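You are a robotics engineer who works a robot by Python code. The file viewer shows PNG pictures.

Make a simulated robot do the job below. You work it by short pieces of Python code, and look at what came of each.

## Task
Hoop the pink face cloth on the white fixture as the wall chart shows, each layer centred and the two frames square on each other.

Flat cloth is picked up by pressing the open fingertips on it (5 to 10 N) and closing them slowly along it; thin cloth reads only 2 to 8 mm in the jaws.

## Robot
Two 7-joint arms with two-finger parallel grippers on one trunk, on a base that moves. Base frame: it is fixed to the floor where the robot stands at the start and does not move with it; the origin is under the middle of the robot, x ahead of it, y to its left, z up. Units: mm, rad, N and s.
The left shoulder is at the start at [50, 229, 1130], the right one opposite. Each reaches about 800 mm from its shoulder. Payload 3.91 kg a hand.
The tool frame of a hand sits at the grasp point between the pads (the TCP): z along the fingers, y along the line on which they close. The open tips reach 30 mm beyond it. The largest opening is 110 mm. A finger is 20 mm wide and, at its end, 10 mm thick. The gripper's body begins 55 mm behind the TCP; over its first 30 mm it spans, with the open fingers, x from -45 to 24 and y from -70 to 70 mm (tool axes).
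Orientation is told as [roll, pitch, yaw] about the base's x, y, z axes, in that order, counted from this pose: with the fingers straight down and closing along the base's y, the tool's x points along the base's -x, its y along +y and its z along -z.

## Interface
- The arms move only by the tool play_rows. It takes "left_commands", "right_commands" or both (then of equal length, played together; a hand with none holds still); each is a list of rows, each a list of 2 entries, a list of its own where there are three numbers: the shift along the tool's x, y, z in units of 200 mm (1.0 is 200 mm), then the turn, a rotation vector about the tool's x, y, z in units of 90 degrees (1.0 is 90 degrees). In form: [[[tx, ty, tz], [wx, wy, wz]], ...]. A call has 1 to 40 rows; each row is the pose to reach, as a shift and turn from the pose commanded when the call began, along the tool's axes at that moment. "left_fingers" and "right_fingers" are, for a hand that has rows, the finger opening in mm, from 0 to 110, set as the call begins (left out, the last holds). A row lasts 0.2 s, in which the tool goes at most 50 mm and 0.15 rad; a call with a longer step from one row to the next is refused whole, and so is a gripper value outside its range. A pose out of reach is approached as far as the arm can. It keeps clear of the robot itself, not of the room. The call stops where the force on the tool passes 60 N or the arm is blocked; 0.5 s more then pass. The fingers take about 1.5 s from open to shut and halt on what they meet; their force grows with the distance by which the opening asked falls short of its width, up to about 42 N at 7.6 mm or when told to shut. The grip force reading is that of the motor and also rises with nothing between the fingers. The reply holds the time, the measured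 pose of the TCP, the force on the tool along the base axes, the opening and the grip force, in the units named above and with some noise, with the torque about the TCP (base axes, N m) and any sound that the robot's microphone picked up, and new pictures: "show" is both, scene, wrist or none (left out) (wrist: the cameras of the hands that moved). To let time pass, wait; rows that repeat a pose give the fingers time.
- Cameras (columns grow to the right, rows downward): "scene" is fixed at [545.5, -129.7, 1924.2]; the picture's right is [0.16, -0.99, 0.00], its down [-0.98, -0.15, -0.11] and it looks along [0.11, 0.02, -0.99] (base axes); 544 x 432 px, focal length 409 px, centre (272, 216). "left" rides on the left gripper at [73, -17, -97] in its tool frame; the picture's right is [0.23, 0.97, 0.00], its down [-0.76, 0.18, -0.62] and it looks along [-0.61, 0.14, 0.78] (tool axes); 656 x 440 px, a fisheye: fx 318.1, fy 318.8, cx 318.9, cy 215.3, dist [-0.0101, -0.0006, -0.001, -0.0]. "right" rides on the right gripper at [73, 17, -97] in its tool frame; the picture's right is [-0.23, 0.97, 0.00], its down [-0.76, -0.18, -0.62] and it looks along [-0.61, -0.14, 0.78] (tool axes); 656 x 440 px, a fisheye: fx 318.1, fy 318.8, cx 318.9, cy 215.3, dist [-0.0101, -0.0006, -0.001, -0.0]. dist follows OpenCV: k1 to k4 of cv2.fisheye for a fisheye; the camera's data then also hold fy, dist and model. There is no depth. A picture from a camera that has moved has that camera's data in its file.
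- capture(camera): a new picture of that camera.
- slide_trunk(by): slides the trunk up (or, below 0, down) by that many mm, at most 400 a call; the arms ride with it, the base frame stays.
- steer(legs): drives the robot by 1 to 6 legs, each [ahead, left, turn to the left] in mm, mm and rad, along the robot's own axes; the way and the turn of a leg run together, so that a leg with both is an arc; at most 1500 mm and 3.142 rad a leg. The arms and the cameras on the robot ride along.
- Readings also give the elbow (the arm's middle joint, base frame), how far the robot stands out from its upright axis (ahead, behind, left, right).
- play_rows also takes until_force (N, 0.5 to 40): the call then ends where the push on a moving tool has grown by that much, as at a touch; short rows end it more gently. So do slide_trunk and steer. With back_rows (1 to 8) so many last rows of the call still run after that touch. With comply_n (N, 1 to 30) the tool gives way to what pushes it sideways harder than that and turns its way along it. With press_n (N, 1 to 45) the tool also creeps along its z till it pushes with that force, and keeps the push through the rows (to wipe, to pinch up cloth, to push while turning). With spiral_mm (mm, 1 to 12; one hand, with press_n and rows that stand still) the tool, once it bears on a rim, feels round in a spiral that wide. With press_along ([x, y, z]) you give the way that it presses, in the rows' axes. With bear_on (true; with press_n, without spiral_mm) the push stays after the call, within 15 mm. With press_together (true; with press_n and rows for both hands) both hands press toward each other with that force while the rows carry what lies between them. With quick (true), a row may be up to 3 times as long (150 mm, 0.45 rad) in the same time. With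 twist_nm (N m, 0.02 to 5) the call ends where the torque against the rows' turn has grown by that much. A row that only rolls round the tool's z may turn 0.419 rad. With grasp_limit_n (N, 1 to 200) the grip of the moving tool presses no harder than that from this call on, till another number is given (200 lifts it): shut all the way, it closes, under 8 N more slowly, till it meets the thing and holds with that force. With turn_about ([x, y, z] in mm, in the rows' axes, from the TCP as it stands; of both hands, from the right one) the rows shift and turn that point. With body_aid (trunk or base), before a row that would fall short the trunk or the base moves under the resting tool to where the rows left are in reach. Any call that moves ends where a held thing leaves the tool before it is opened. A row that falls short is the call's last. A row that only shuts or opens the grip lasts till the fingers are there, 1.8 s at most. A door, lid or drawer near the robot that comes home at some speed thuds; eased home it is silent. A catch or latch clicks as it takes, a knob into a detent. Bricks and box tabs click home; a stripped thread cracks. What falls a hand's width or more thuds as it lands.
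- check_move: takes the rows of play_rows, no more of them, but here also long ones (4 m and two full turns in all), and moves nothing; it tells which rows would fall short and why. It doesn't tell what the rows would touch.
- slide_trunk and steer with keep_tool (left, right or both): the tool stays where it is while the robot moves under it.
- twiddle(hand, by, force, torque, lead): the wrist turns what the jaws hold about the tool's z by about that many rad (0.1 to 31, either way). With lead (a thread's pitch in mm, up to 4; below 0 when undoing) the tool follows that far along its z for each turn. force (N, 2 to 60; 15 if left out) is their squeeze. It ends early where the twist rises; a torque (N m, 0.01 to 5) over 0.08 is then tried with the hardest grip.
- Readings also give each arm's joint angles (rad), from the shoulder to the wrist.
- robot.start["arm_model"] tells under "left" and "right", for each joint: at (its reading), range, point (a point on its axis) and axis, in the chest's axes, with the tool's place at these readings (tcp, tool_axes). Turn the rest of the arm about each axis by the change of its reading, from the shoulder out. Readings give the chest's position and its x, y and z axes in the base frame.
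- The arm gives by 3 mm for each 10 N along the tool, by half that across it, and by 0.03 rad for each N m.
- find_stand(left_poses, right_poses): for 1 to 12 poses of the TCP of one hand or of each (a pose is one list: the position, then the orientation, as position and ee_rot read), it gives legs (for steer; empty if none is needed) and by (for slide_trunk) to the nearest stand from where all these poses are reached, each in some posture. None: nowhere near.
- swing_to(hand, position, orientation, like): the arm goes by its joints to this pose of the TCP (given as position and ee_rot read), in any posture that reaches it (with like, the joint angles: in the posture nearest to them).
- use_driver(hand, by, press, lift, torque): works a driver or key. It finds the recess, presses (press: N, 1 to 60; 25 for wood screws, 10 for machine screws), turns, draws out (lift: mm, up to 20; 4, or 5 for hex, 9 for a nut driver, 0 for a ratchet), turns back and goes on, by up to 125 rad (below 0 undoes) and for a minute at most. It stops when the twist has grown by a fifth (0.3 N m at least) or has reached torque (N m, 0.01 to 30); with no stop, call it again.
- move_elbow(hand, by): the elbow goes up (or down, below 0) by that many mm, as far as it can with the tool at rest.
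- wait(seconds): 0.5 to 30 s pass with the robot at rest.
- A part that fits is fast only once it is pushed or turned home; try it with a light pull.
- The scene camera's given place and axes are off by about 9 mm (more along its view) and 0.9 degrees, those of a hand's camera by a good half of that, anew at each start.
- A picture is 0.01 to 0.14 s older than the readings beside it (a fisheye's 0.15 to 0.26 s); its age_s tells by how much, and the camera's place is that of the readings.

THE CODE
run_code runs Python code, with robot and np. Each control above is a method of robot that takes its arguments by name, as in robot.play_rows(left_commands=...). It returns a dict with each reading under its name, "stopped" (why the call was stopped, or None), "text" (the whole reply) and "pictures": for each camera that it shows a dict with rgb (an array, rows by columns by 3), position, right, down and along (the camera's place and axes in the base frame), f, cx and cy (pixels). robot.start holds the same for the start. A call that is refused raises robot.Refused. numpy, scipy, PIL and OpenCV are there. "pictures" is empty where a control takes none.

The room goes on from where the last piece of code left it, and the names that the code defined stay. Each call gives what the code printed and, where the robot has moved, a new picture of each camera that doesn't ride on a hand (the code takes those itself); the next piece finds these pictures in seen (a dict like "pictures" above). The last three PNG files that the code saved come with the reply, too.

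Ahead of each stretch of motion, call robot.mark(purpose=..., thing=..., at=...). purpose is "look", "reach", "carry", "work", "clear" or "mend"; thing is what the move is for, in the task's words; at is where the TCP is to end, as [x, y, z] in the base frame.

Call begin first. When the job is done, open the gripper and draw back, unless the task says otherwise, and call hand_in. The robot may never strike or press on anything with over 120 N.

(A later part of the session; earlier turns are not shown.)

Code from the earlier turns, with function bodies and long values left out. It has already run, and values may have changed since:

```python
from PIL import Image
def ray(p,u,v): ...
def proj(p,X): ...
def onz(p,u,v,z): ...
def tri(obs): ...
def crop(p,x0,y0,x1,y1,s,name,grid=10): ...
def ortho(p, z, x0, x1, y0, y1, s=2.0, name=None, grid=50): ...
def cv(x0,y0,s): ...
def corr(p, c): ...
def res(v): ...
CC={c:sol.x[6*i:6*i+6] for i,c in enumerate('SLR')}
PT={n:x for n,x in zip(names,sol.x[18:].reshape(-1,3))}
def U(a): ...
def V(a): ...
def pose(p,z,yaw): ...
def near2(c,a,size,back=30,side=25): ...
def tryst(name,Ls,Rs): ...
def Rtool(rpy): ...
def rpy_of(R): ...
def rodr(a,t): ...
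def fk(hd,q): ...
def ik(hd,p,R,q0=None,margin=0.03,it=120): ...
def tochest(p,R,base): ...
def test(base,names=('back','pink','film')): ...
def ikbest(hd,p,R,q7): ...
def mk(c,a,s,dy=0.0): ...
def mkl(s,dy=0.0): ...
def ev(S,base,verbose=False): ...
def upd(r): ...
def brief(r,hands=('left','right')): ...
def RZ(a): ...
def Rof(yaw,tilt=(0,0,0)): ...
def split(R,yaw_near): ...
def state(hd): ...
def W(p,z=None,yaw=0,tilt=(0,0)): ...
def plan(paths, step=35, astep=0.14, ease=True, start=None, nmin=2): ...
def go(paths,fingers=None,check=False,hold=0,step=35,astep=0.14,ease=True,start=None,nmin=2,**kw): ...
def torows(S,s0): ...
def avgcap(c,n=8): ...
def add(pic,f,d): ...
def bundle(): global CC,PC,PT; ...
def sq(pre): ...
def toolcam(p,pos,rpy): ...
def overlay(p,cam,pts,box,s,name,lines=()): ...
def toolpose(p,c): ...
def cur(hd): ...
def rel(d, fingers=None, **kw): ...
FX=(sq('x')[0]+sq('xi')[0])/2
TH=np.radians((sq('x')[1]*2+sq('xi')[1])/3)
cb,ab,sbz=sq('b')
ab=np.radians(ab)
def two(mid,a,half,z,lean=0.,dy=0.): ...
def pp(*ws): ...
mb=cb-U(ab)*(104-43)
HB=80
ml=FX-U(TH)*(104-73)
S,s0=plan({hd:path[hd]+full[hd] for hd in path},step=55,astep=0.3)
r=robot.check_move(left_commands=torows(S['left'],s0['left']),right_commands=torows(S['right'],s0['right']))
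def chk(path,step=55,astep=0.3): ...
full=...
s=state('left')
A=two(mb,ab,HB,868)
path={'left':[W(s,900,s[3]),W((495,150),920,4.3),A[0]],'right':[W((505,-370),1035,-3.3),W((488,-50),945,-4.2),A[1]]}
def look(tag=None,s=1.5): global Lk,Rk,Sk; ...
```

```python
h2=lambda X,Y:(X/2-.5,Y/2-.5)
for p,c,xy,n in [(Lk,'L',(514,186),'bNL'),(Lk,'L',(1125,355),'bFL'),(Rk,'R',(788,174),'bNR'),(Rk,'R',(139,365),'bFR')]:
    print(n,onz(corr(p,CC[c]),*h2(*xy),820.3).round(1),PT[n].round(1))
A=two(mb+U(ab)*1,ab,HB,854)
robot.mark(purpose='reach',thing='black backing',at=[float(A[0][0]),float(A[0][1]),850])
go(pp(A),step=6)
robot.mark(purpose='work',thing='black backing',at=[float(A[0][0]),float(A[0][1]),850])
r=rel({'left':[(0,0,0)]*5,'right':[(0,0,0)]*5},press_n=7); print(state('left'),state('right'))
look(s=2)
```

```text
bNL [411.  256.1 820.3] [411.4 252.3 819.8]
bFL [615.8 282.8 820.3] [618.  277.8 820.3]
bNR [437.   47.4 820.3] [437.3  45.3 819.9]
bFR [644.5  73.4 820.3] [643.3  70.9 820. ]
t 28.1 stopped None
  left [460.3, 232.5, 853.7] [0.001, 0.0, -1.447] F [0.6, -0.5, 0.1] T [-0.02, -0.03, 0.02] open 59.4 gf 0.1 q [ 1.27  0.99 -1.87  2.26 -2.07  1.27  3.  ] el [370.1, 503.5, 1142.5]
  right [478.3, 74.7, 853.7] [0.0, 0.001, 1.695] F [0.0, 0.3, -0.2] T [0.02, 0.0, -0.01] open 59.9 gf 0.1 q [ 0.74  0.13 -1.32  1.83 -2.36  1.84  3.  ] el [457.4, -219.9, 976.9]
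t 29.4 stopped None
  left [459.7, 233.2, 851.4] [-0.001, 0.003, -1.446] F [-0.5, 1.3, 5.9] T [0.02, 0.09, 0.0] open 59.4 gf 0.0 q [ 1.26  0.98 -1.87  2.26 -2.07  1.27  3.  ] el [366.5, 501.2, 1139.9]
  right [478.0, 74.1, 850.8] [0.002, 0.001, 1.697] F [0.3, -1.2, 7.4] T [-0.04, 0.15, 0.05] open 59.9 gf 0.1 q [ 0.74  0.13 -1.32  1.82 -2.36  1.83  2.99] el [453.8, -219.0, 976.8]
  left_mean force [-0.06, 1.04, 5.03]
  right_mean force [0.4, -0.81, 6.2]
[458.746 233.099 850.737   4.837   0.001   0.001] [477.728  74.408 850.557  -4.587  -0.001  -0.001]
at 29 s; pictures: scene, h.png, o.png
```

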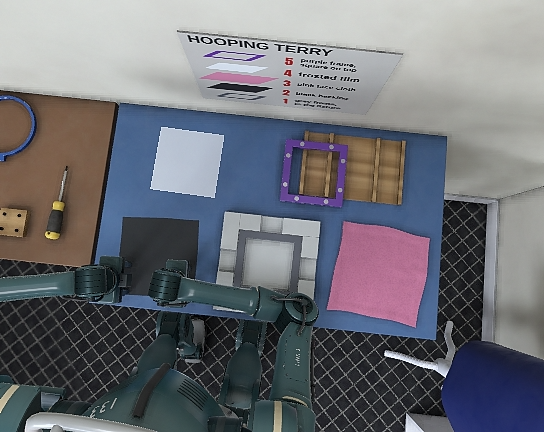

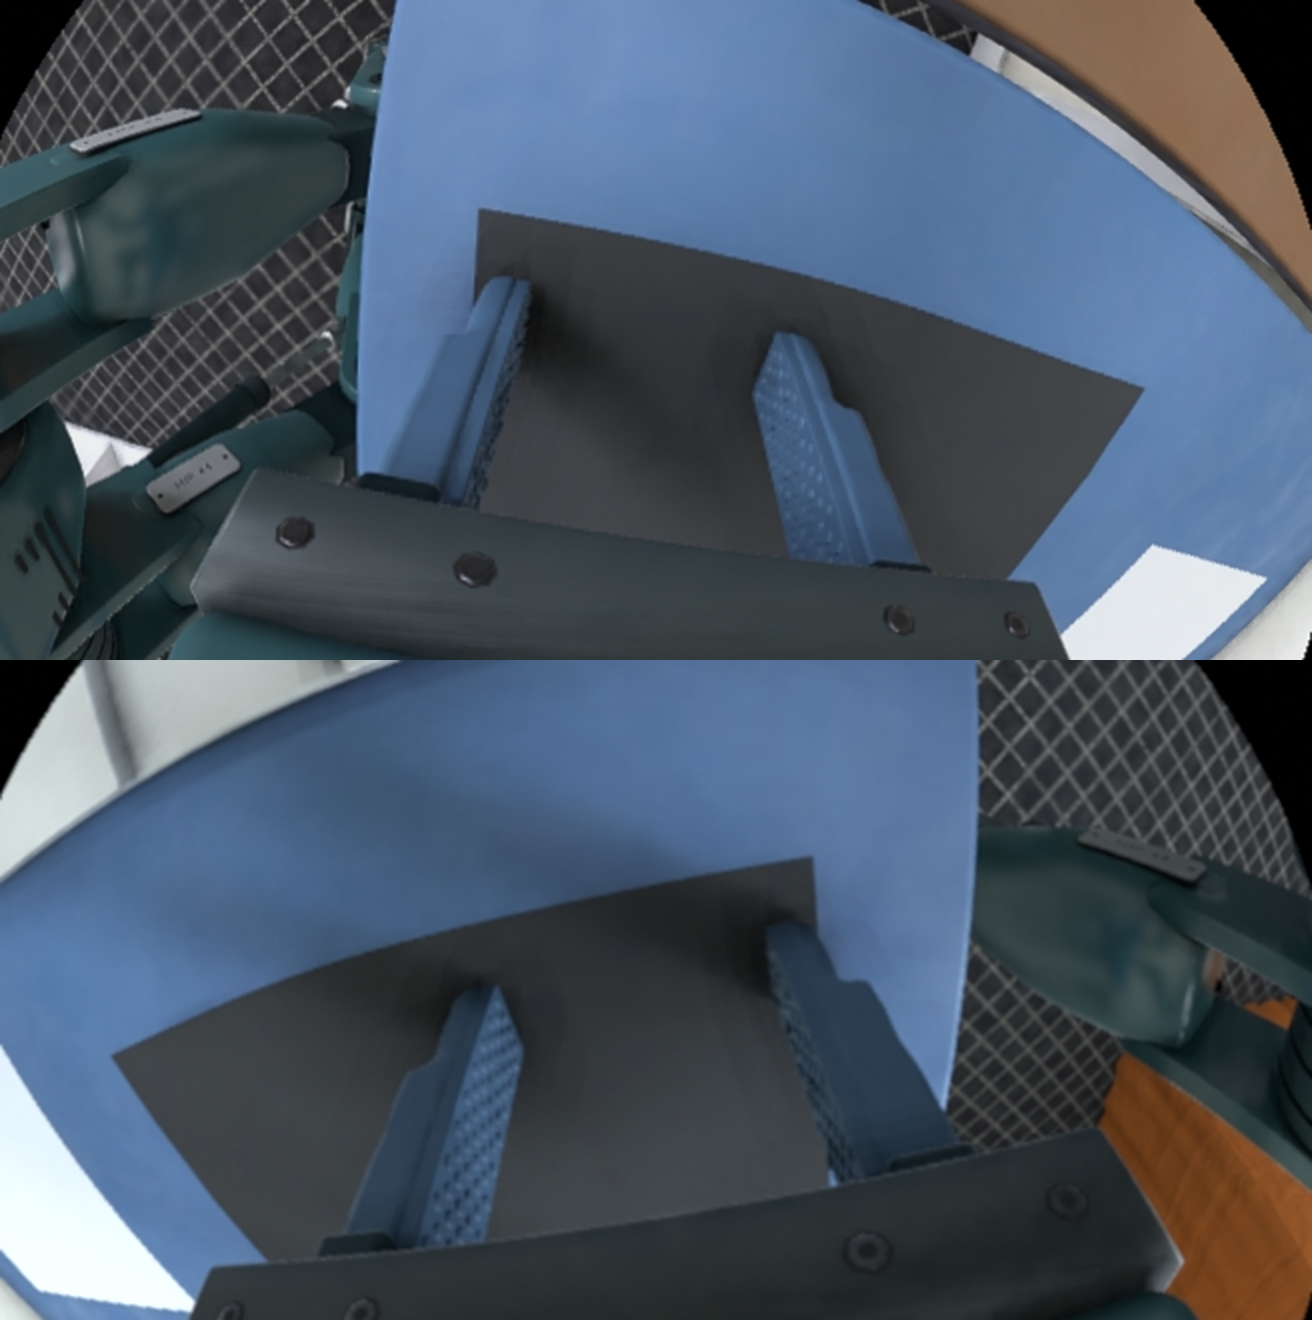

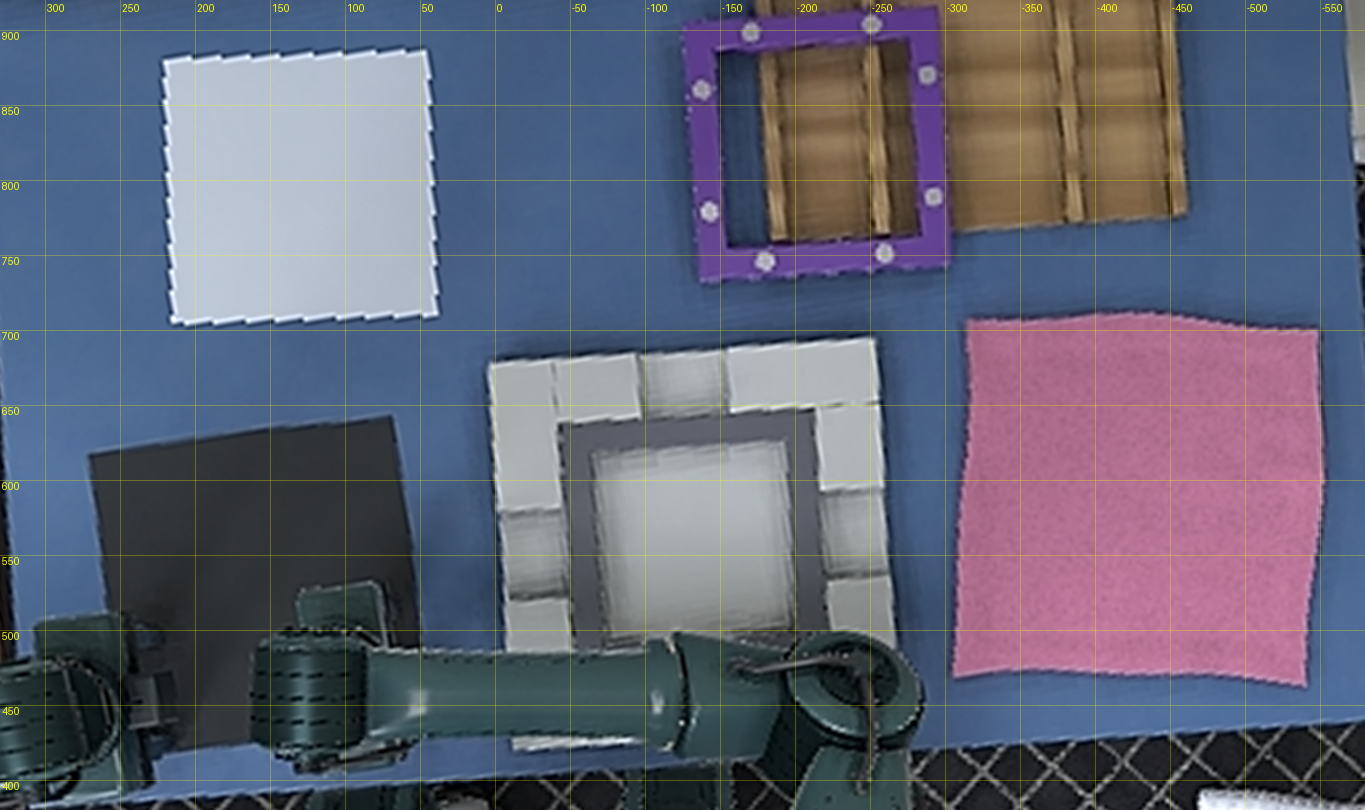

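```python
Z=[(0,0,0)]
for o in (50,40,30):
    r=rel({'left':Z,'right':Z},fingers={'left':o,'right':o},press_n=7)
look(s=2)
```

```text
t 29.9 stopped None
  left [459.5, 232.8, 851.3] [-0.001, 0.001, -1.448] F [0.3, 0.9, 8.5] T [-0.01, 0.09, -0.05] open 49.6 gf 0.3 q [ 1.26  0.98 -1.87  2.26 -2.07  1.27  3.  ] el [370.3, 501.6, 1138.7]
  right [477.8, 74.3, 850.8] [0.002, -0.001, 1.697] F [0.4, -1.3, 7.2] T [-0.02, 0.05, 0.02] open 49.8 gf 0.5 q [ 0.74  0.13 -1.32  1.82 -2.36  1.83  2.99] el [453.8, -219.0, 976.8]
t 30.8 stopped None
  left [459.3, 232.9, 851.4] [0.001, 0.001, -1.448] F [0.4, -0.7, 6.5] T [-0.03, 0.09, 0.02] open 39.7 gf 0.8 q [ 1.26  0.98 -1.87  2.26 -2.08  1.27  3.  ] el [367.7, 500.1, 1138.4]
  right [477.6, 74.5, 850.9] [0.002, -0.001, 1.697] F [-0.1, -0.5, 6.0] T [-0.03, 0.04, 0.0] open 40.4 gf 1.0 q [ 0.74  0.12 -1.32  1.82 -2.36  1.83  2.99] el [453.8, -219.0, 976.8]
t 36.0 stopped None
  left [459.8, 232.8, 851.5] [0.002, -0.002, -1.442] F [-1.5, -1.2, 8.0] T [0.02, 0.06, -0.02] open 30.1 gf 1.1 q [ 1.26  0.99 -1.87  2.26 -2.08  1.27  3.01] el [367.5, 502.2, 1139.5]
  right [478.4, 75.9, 851.5] [-0.002, -0.005, 1.696] F [0.1, 1.2, 7.0] T [-0.04, 0.08, -0.05] open 30.4 gf 0.4 q [ 0.74  0.13 -1.32  1.82 -2.36  1.83  2.99] el [455.0, -219.4, 976.8]
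at 36 s; pictures: scene, h.png, o.png
```

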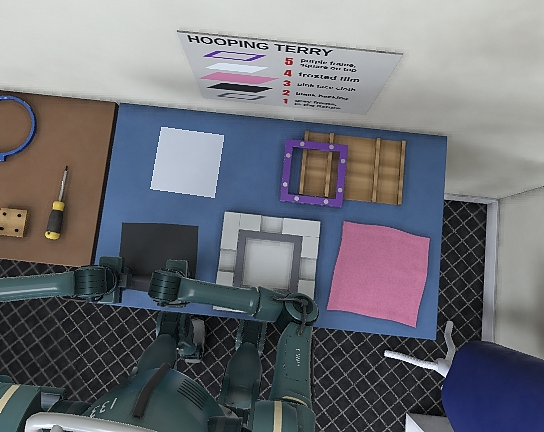

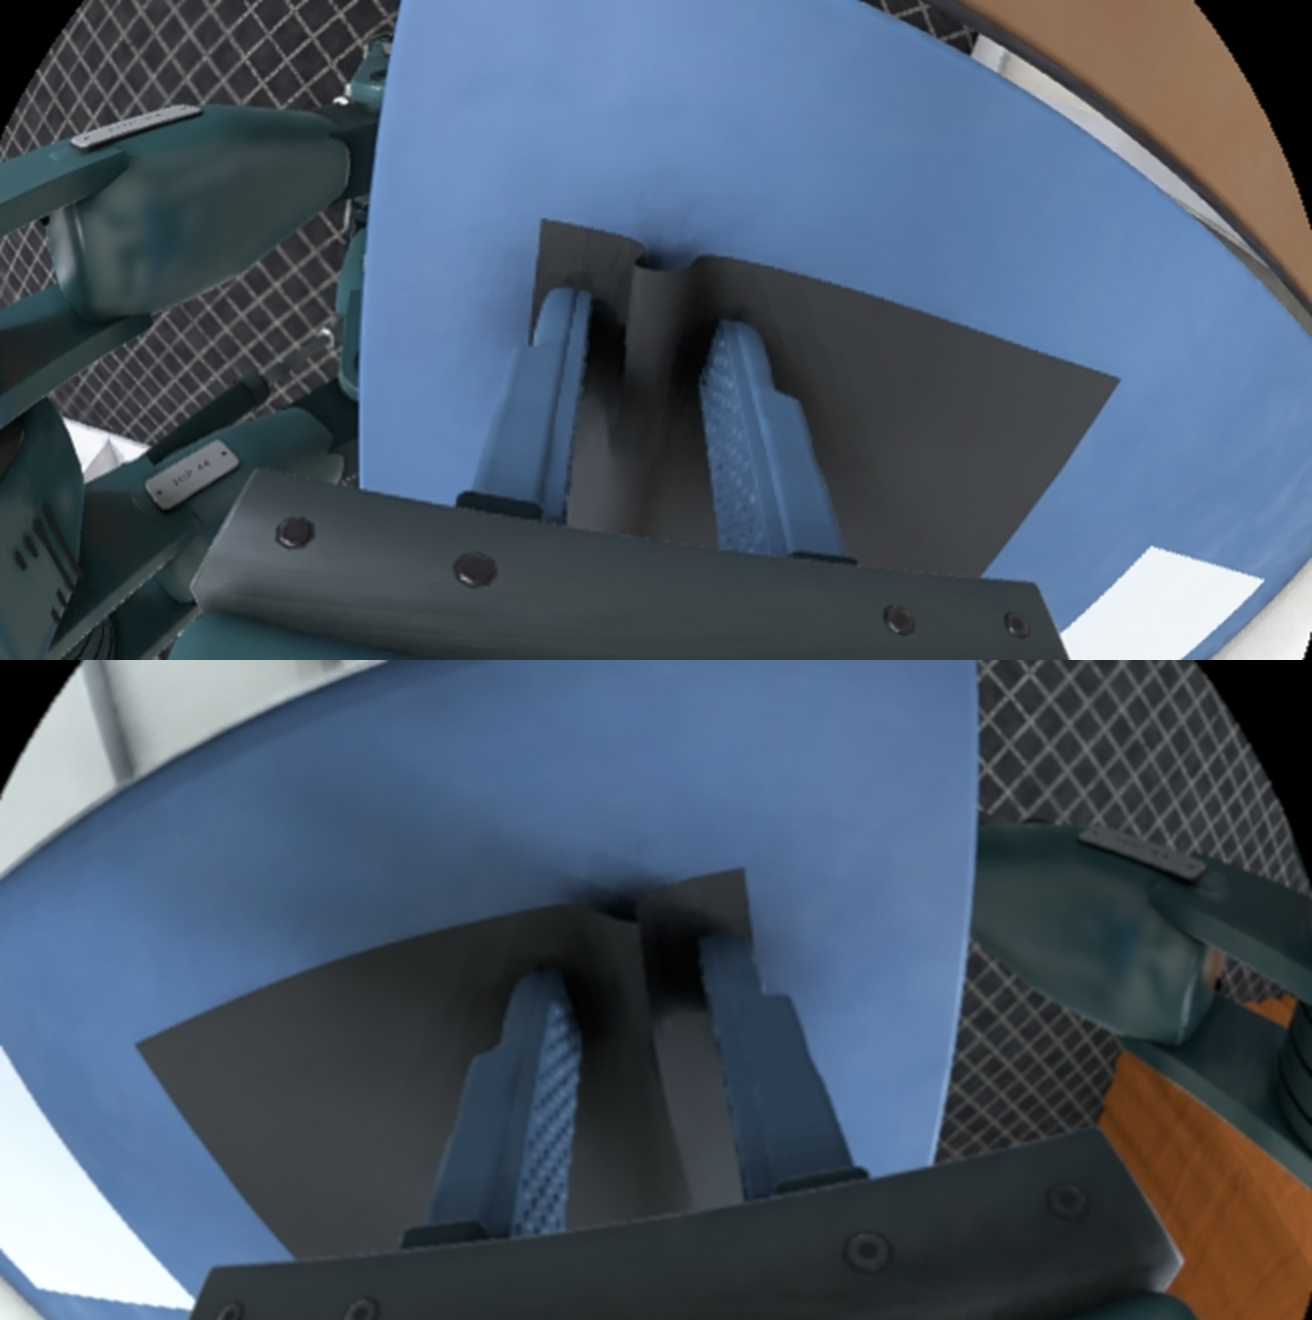

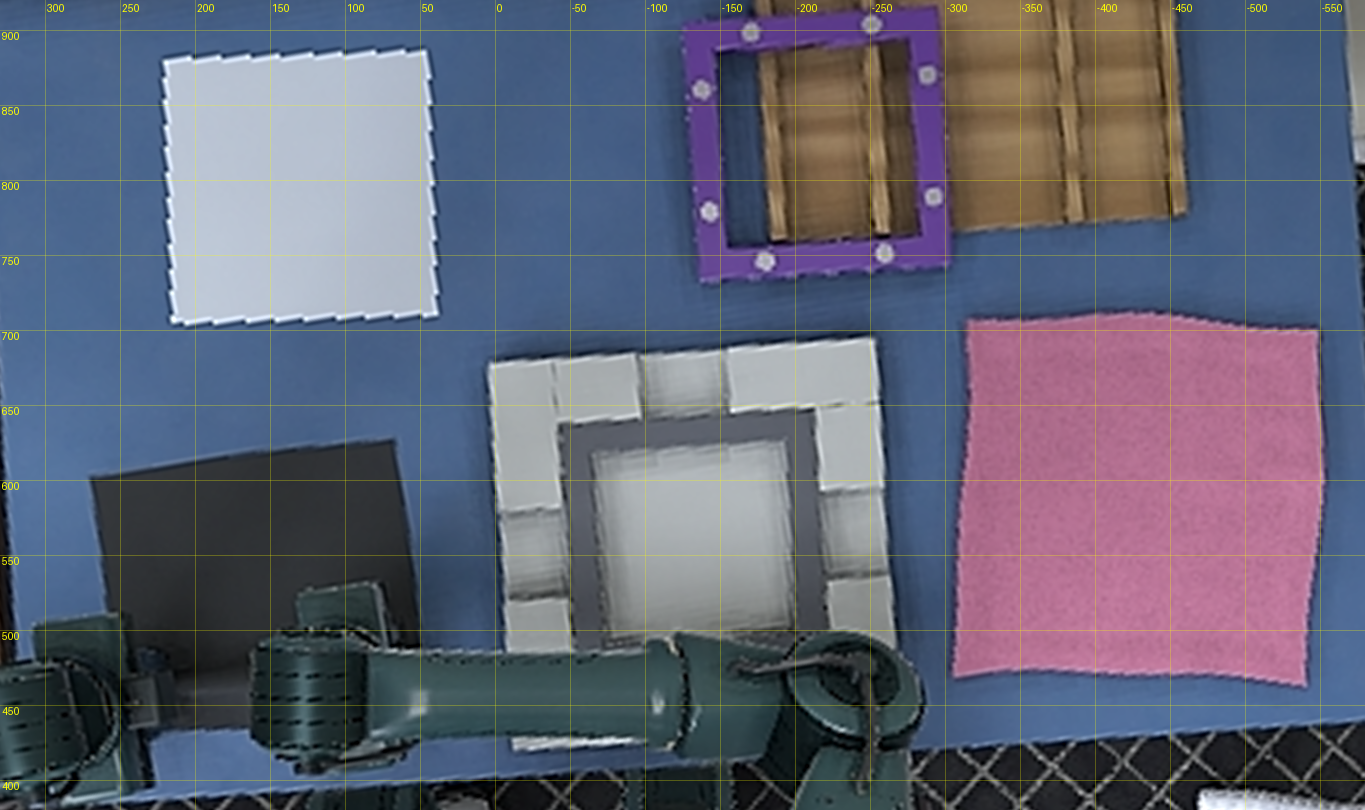

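```python
r=rel({'left':Z*5,'right':Z*5},fingers={'left':0,'right':0},grasp_limit_n=20)
look(s=2); Lp,Rp,Sp=Lk,Rk,Sk
Image.open('h.png').save('h0.png')
sl,sr=state('left'),state('right'); print(sl,sr)
if min(r['left_opening'],r['right_opening'])>0.3 or True:
    mid=(sl[:3]+sr[:3])/2; HB=np.linalg.norm(sl[:2]-sr[:2])/2; ah=np.arctan2(*(sl[:2]-sr[:2])[::-1])-np.pi/2; print(mid,HB,np.degrees(ah))
    B=two(mid+U(ab)*20,ab,HB,910)
    robot.mark(purpose='carry',thing='black backing',at=[float(B[0][0]),float(B[0][1]),910])
    go(pp(B),step=14); look(s=2)
```

```text
t 38.6 stopped None
  left [459.8, 232.4, 851.5] [0.003, 0.005, -1.446] F [-0.4, 0.2, 4.9] T [0.01, 0.02, -0.04] open 10.1 gf 19.9 q [ 1.26  0.98 -1.87  2.26 -2.08  1.28  3.01] el [370.4, 502.7, 1139.0]
  right [478.3, 75.9, 851.4] [-0.004, 0.0, 1.694] F [-0.5, 0.5, 9.7] T [-0.01, 0.03, -0.02] open 2.0 gf 21.2 q [ 0.74  0.12 -1.32  1.82 -2.37  1.83  3.  ] el [457.6, -217.8, 977.3]
  left_mean force [-0.53, -0.12, 4.83]
  right_mean force [-0.79, 0.37, 7.63]
[459.326 232.082 851.417   4.838   0.005  -0.002] [477.87   76.187 851.172  -4.59    0.001  -0.004]
[468.598 154.135 851.294] 78.4970182558949 6.783434992315963
t 40.2 stopped None
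  left [478.7, 235.3, 908.0] [-0.001, -0.001, -1.445] F [0.2, -1.0, 0.0] T [0.0, -0.04, 0.03] open 10.0 gf 20.1 q [ 1.37  1.02 -1.76  2.29 -1.89  1.37  2.94] el [366.3, 508.5, 1164.0]
  right [498.1, 76.9, 906.4] [0.0, 0.002, 1.692] F [0.0, 0.4, 0.8] T [0.01, -0.01, -0.03] open 2.0 gf 21.4 q [ 0.83  0.08 -1.22  1.84 -2.27  1.95  3.  ] el [475.6, -203.6, 998.5]
at 40 s; pictures: scene, h0.png, h.png, o.png
```

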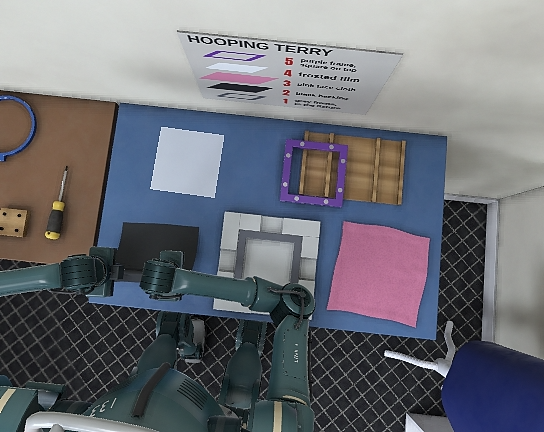

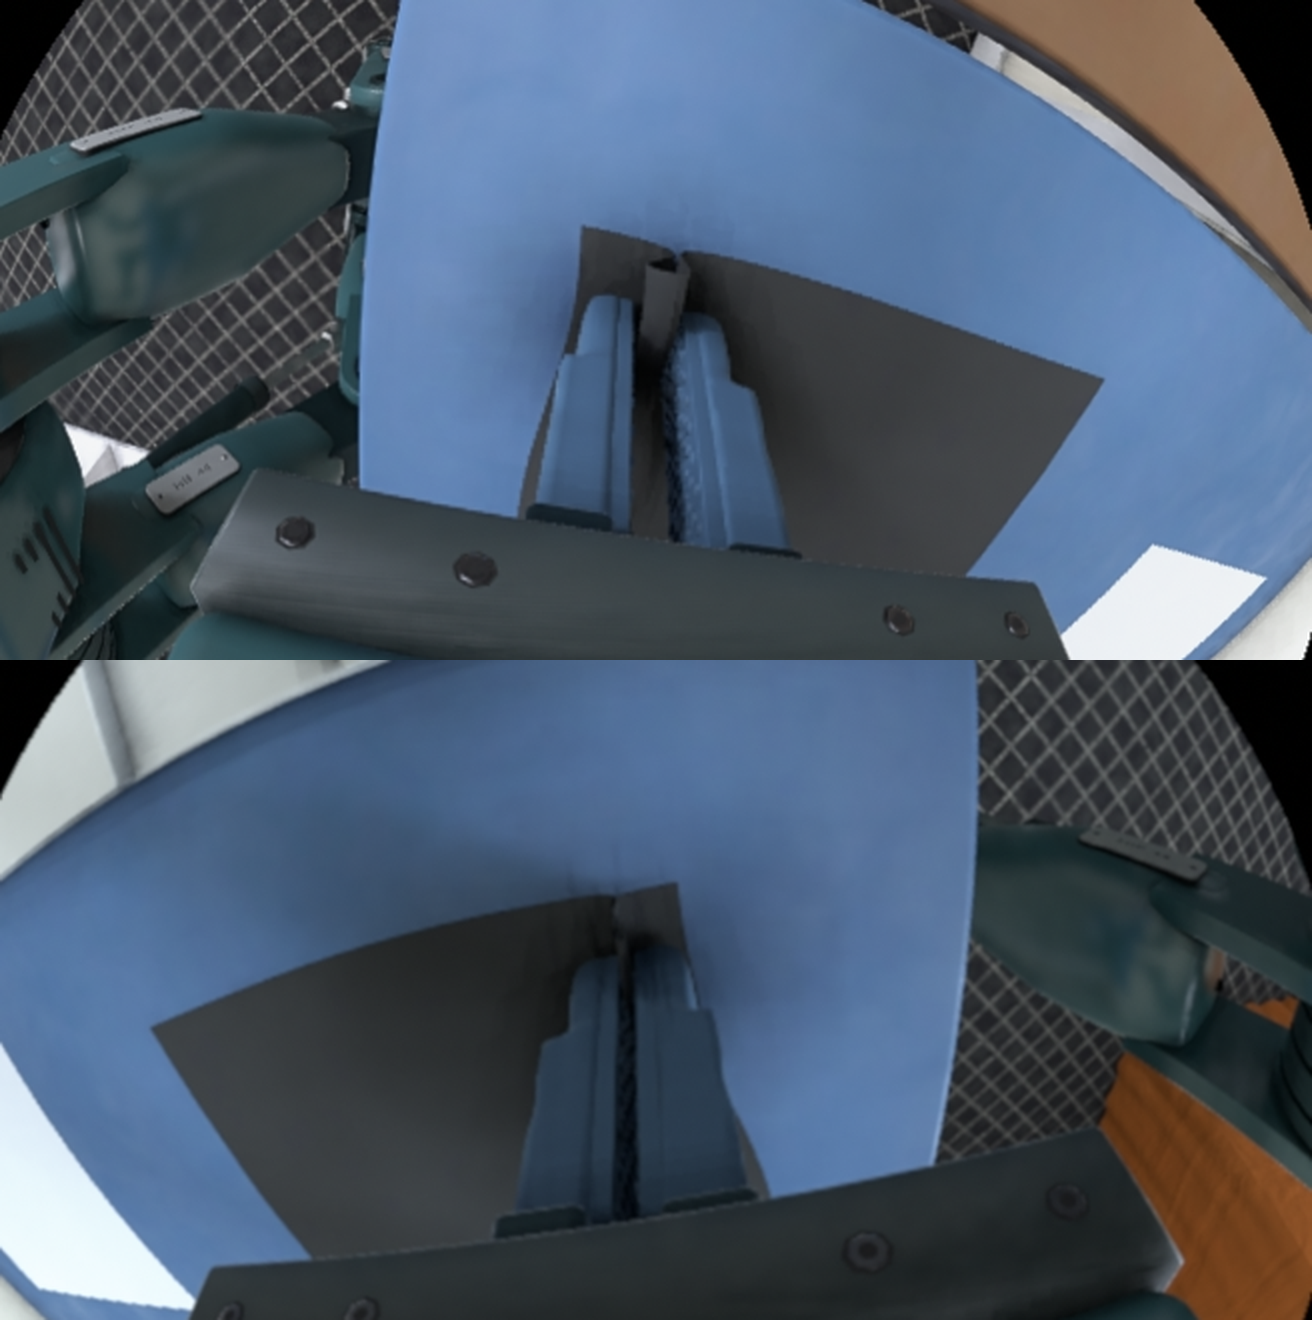

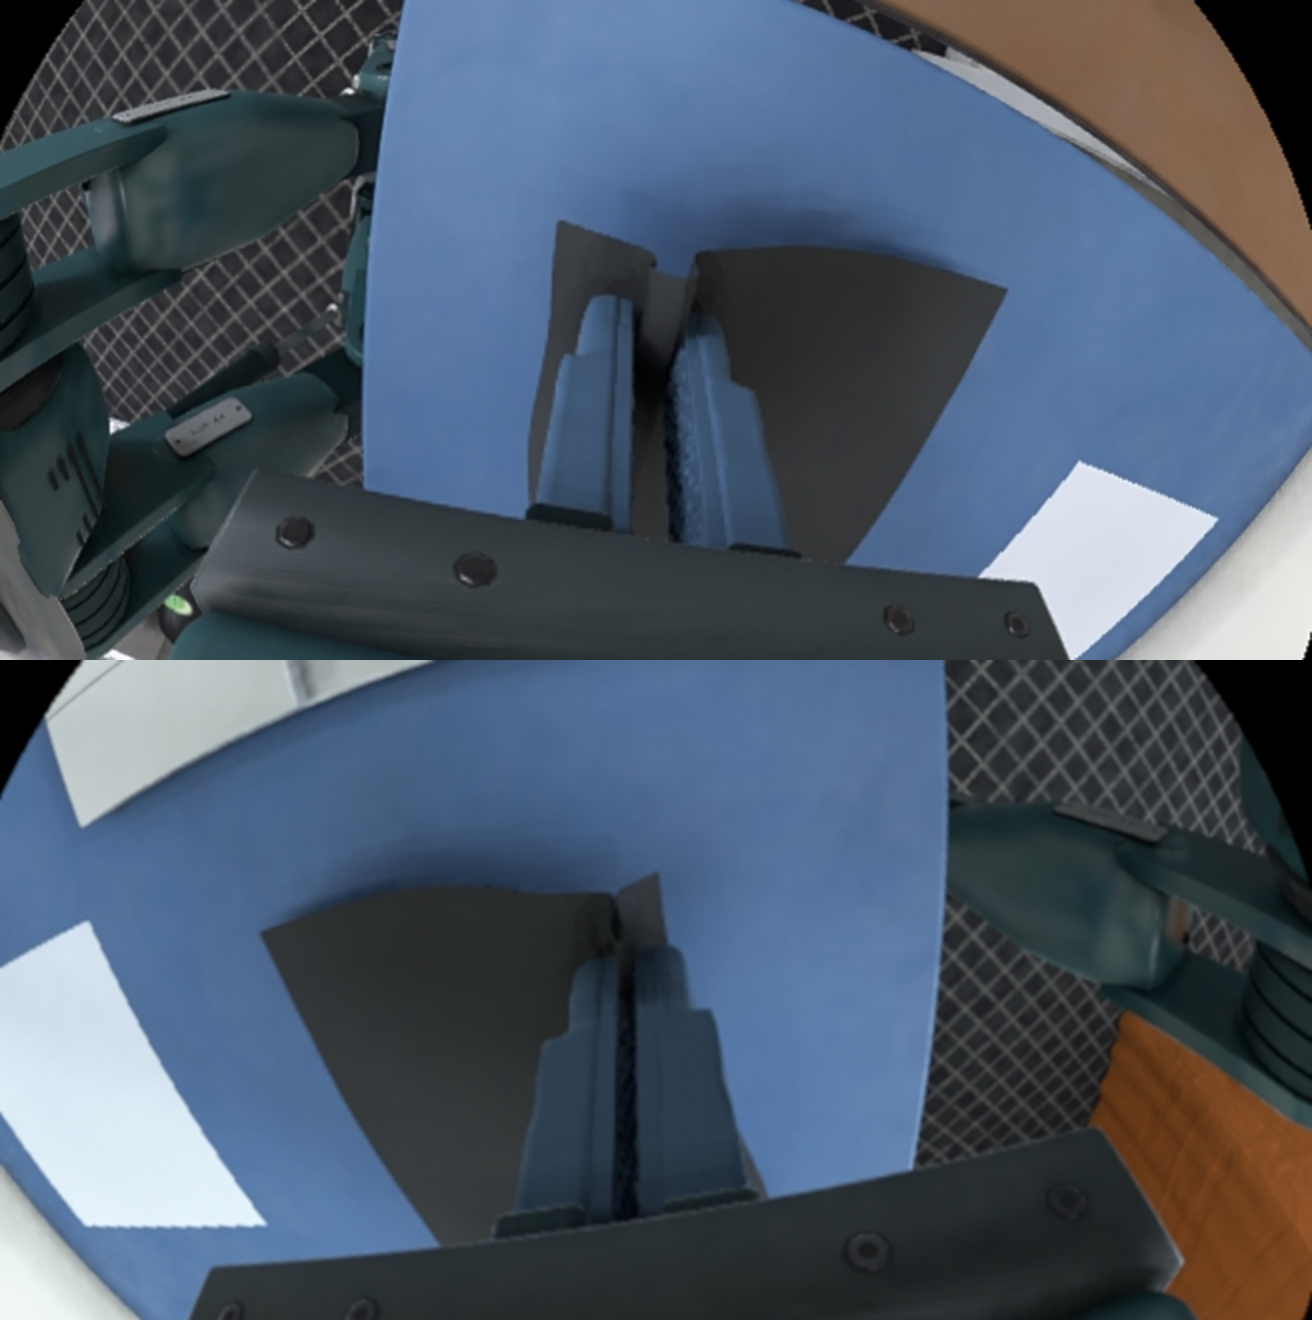

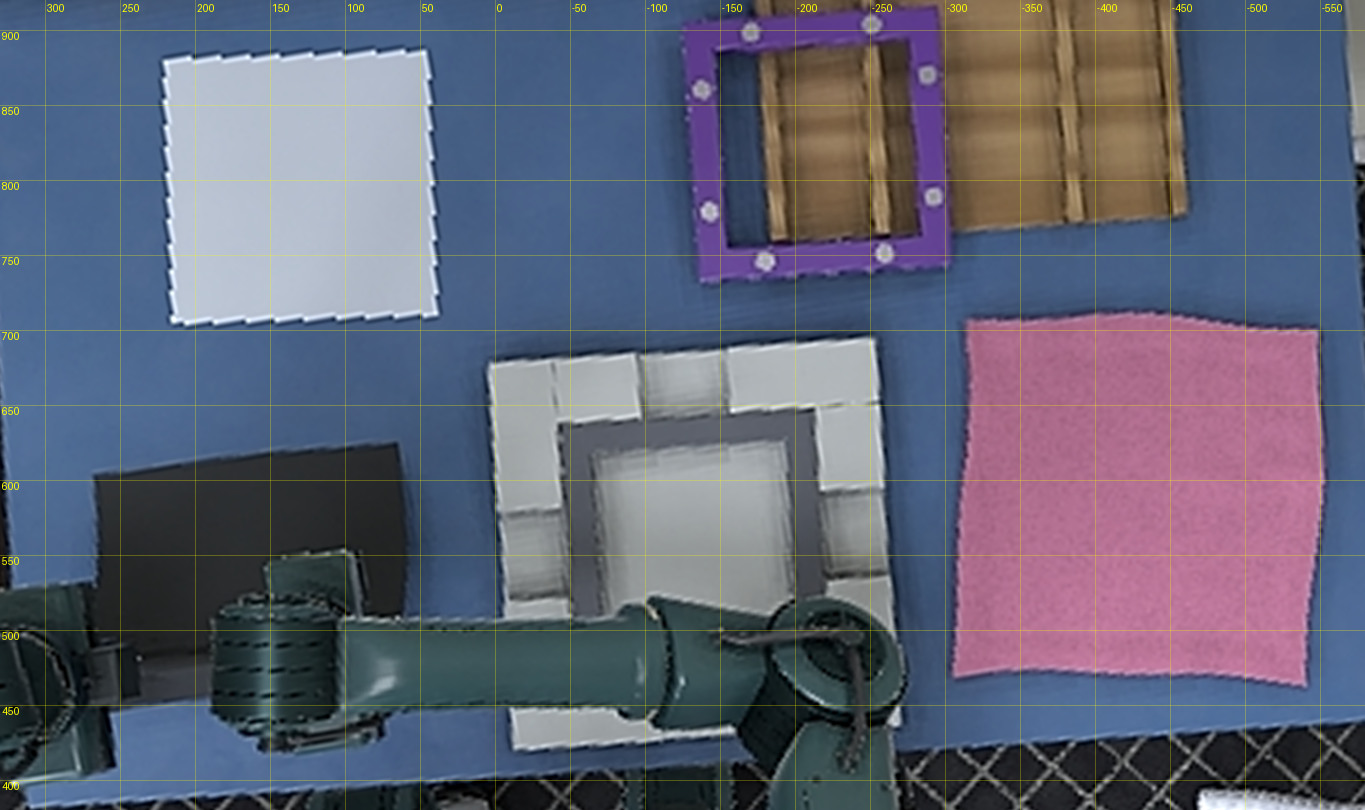

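```python
B=two(mid+U(ab)*70-V(ab)*40,ab,HB,1000)
path=pp(two(mid+U(ab)*45-V(ab)*8,ab,HB,955),B)
r=go(path,check=True,step=20)
if 'short' not in r['text']:
    robot.mark(purpose='carry',thing='black backing',at=[float(B[0][0]),float(B[0][1]),1000])
    go(path,step=20); look(s=2)
```

```text
7 rows: every row is in reach
t 42.1 stopped None
  left [535.1, 200.7, 999.4] [-0.003, 0.001, -1.445] F [0.0, -0.9, -0.7] T [0.0, -0.03, 0.02] open 10.0 gf 19.9 q [ 1.58  0.84 -1.63  2.14 -1.59  1.52  2.92] el [414.8, 478.8, 1203.5]
  right [552.7, 44.4, 999.6] [0.005, 0.002, 1.693] F [0.4, -0.3, 0.3] T [0.01, -0.04, -0.05] open 2.0 gf 21.7 q [ 1.18  0.2  -1.2   1.82 -1.89  1.93  3.01] el [530.2, -238.8, 1089.5]
at 43 s; pictures: scene, h.png, o.png
```

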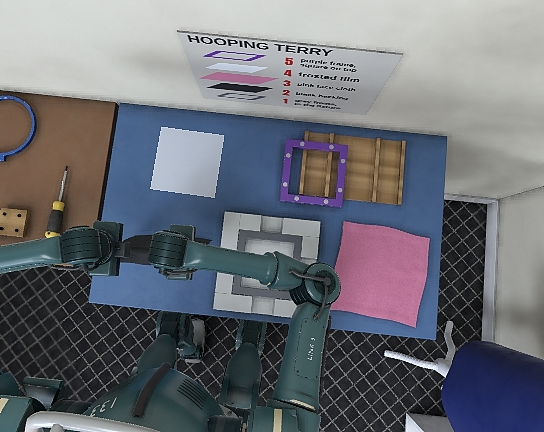

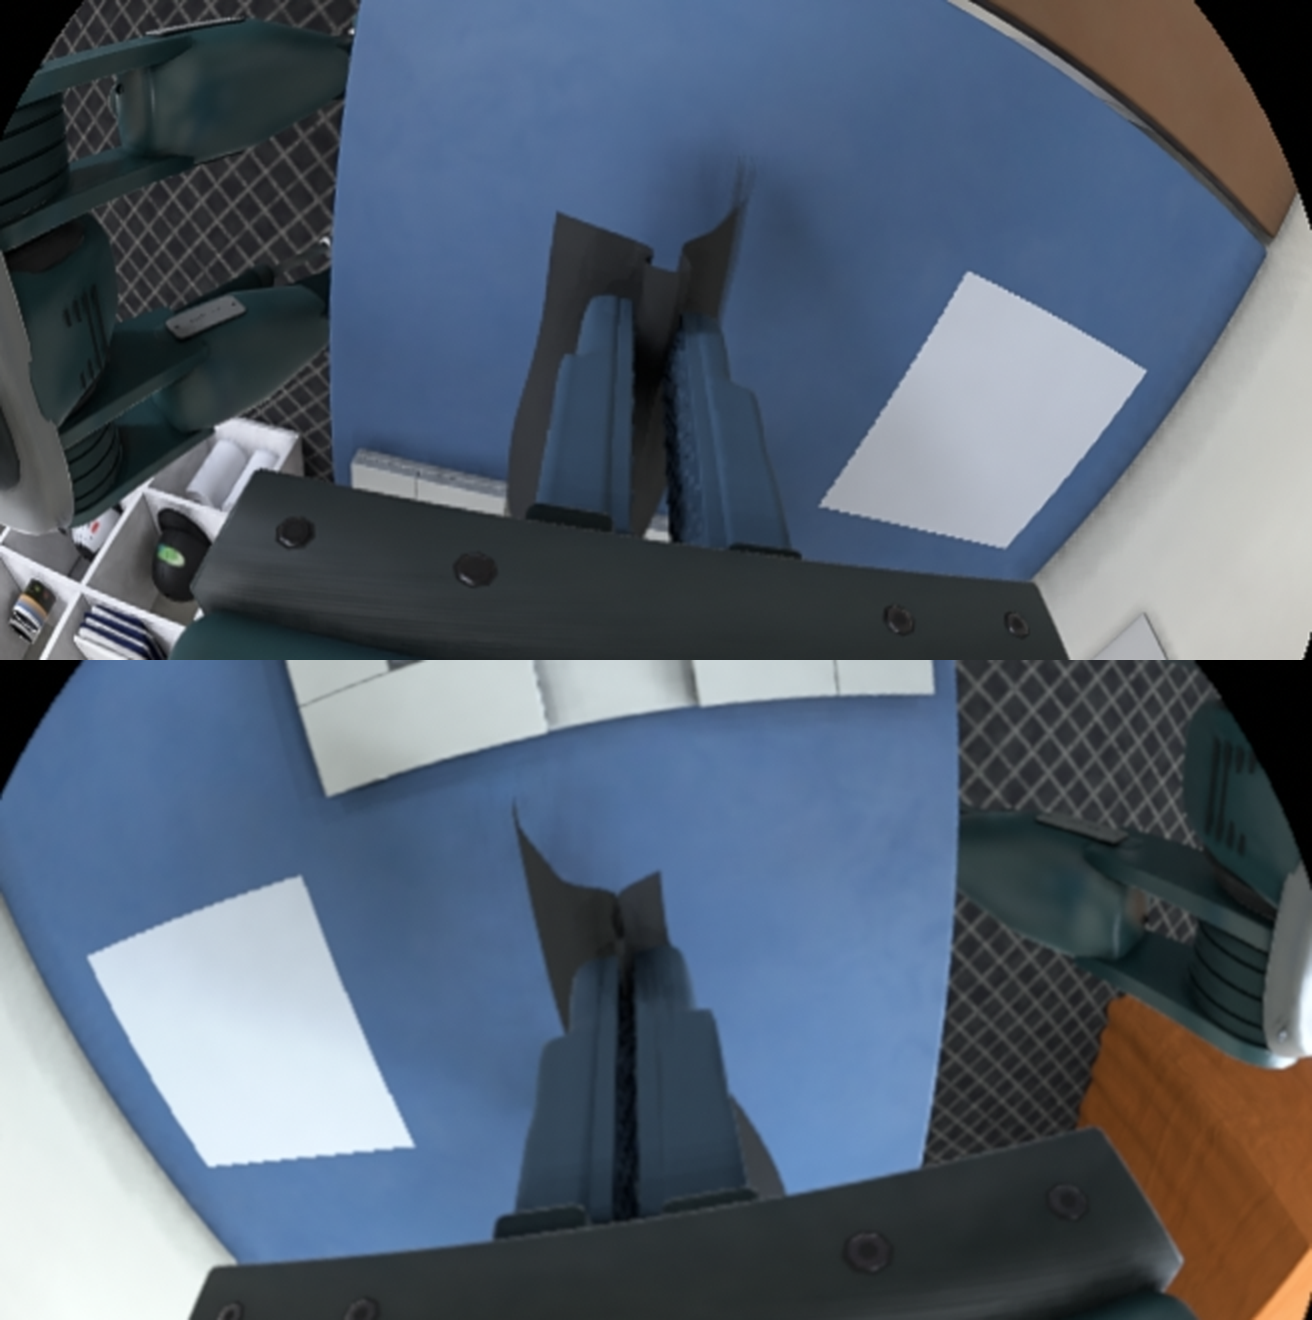

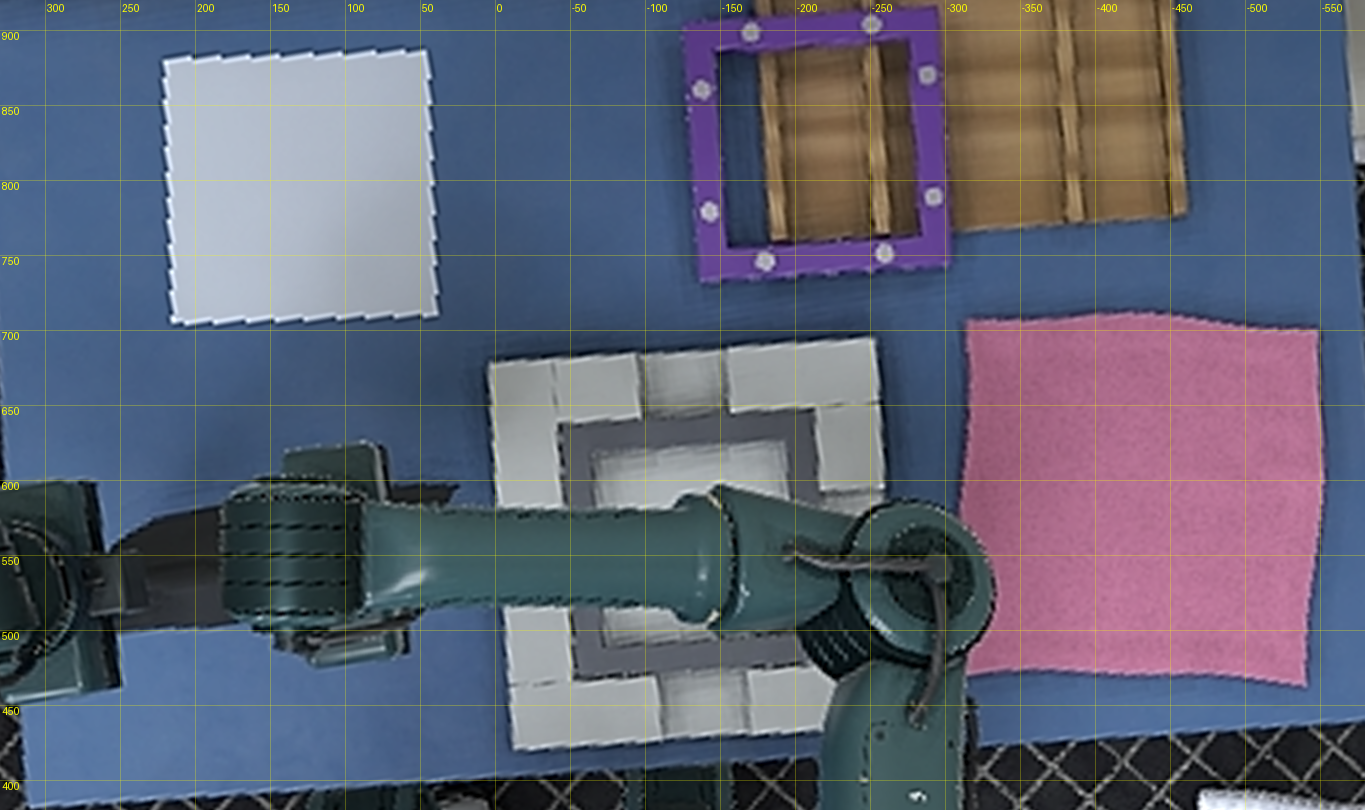

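```python
Sc=corr(Sk,CC['S']); u,v=proj(Sc,np.array([596.,24,836]))
print('bottom right corner',tri([(Sc,u,v),(corr(Rk,CC['R']),*h2(513,140))]))
FLp=onz(corr(Lp,CC['L']),*h2(1105,379),820.5); FRp=onz(corr(Rp,CC['R']),*h2(151,367),820.5)
NLp=onz(corr(Lp,CC['L']),*h2(582,226),821); NRp=onz(corr(Rp,CC['R']),*h2(678,222),821)
for n,X in [('FL',FLp),('FR',FRp),('NL',NLp),('NR',NRp)]: print(n,(RZ(-ab)@(X-mid)).round(1))
ortho(corr(Sp,CC['S']),820.5,560,660,20,320,4,'a.png',20)
print('centre offset by scene',RZ(-ab)@(cb-mid), FX,np.degrees(TH))
```

```text
bottom right corner (array([595.198,  21.595, 853.831]), [array([-0.1,  0. ]), array([-0.2, -0.4])])
FL [143.3 101.  -30.8]
FR [ 138.8 -104.5  -30.8]
NL [-20.9 103.  -30.3]
NR [ -14.7 -100.7  -30.3]
centre offset by scene [ 59.352   0.162 -31.274] [ 557.77  -132.98   834.805] 3.786666666666667
at 43 s; pictures: a.png
```

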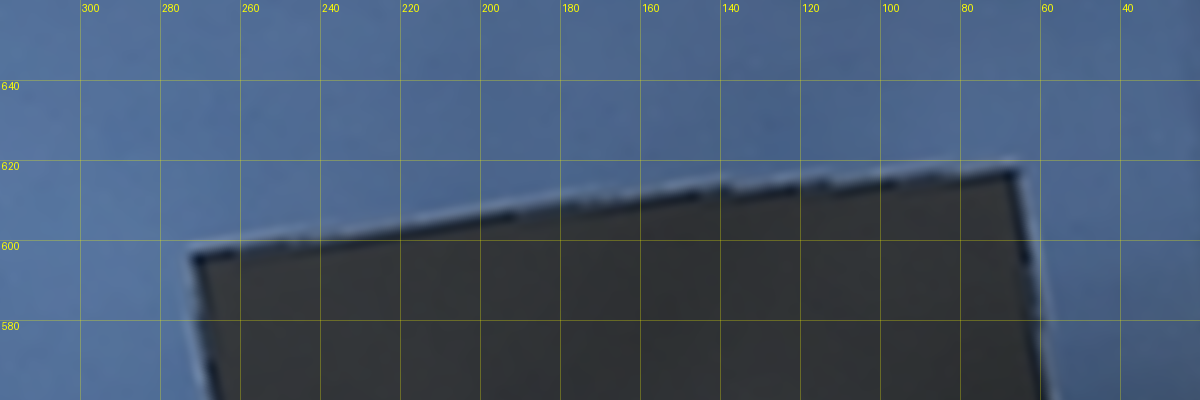

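```python
def fx(u,v=0): return FX+U(TH)*u+V(TH)*v
path=pp(two(fx(55,120),(ab+TH)/2,HB,1004),two(fx(73,8),TH,HB,1002),two(fx(62,0.5),TH,HB,984),two(fx(25,.5),TH,HB,962),two(fx(-14,.5),TH,HB,922),two(fx(-31,.5),TH,HB,886),two(fx(-35,.5),TH,HB,872))
p1={hd:path[hd][:2] for hd in path}; p2={hd:path[hd][2:] for hd in path}
r=go(path,check=True,step=22)
if 'short' not in r['text']:
    robot.mark(purpose='carry',thing='black backing',at=[float(path['left'][-1][0]),float(path['left'][-1][1]),872])
    go(p1,step=28); look(s=1.5); Image.open('h.png').save('h0.png')
    print(state('left')-p1['left'][-1],state('right')-p1['right'][-1])
```

```text
21 rows: every row is in reach
t 45.4 stopped None
  left [622.0, -41.4, 1001.1] [-0.004, -0.002, -1.51] F [-0.3, 0.2, -0.5] T [0.01, 0.01, 0.02] open 10.0 gf 19.9 q [ 1.56 -0.01 -1.6   1.35 -1.57  1.54  2.92] el [516.2, 239.2, 1199.5]
  right [637.7, -198.8, 1000.8] [0.001, -0.006, 1.639] F [-0.3, -0.2, 0.4] T [-0.01, 0.02, 0.0] open 2.0 gf 21.6 q [ 1.27  0.92 -1.22  1.86 -1.71  1.72  2.48] el [455.2, -433.0, 1148.7]
[-2.845  0.39  -1.081 -0.004 -0.003  0.002] [ 2.386  0.427 -0.867  0.001  0.005  0.002]
at 45 s; pictures: scene, h.png, o.png, h0.png
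```

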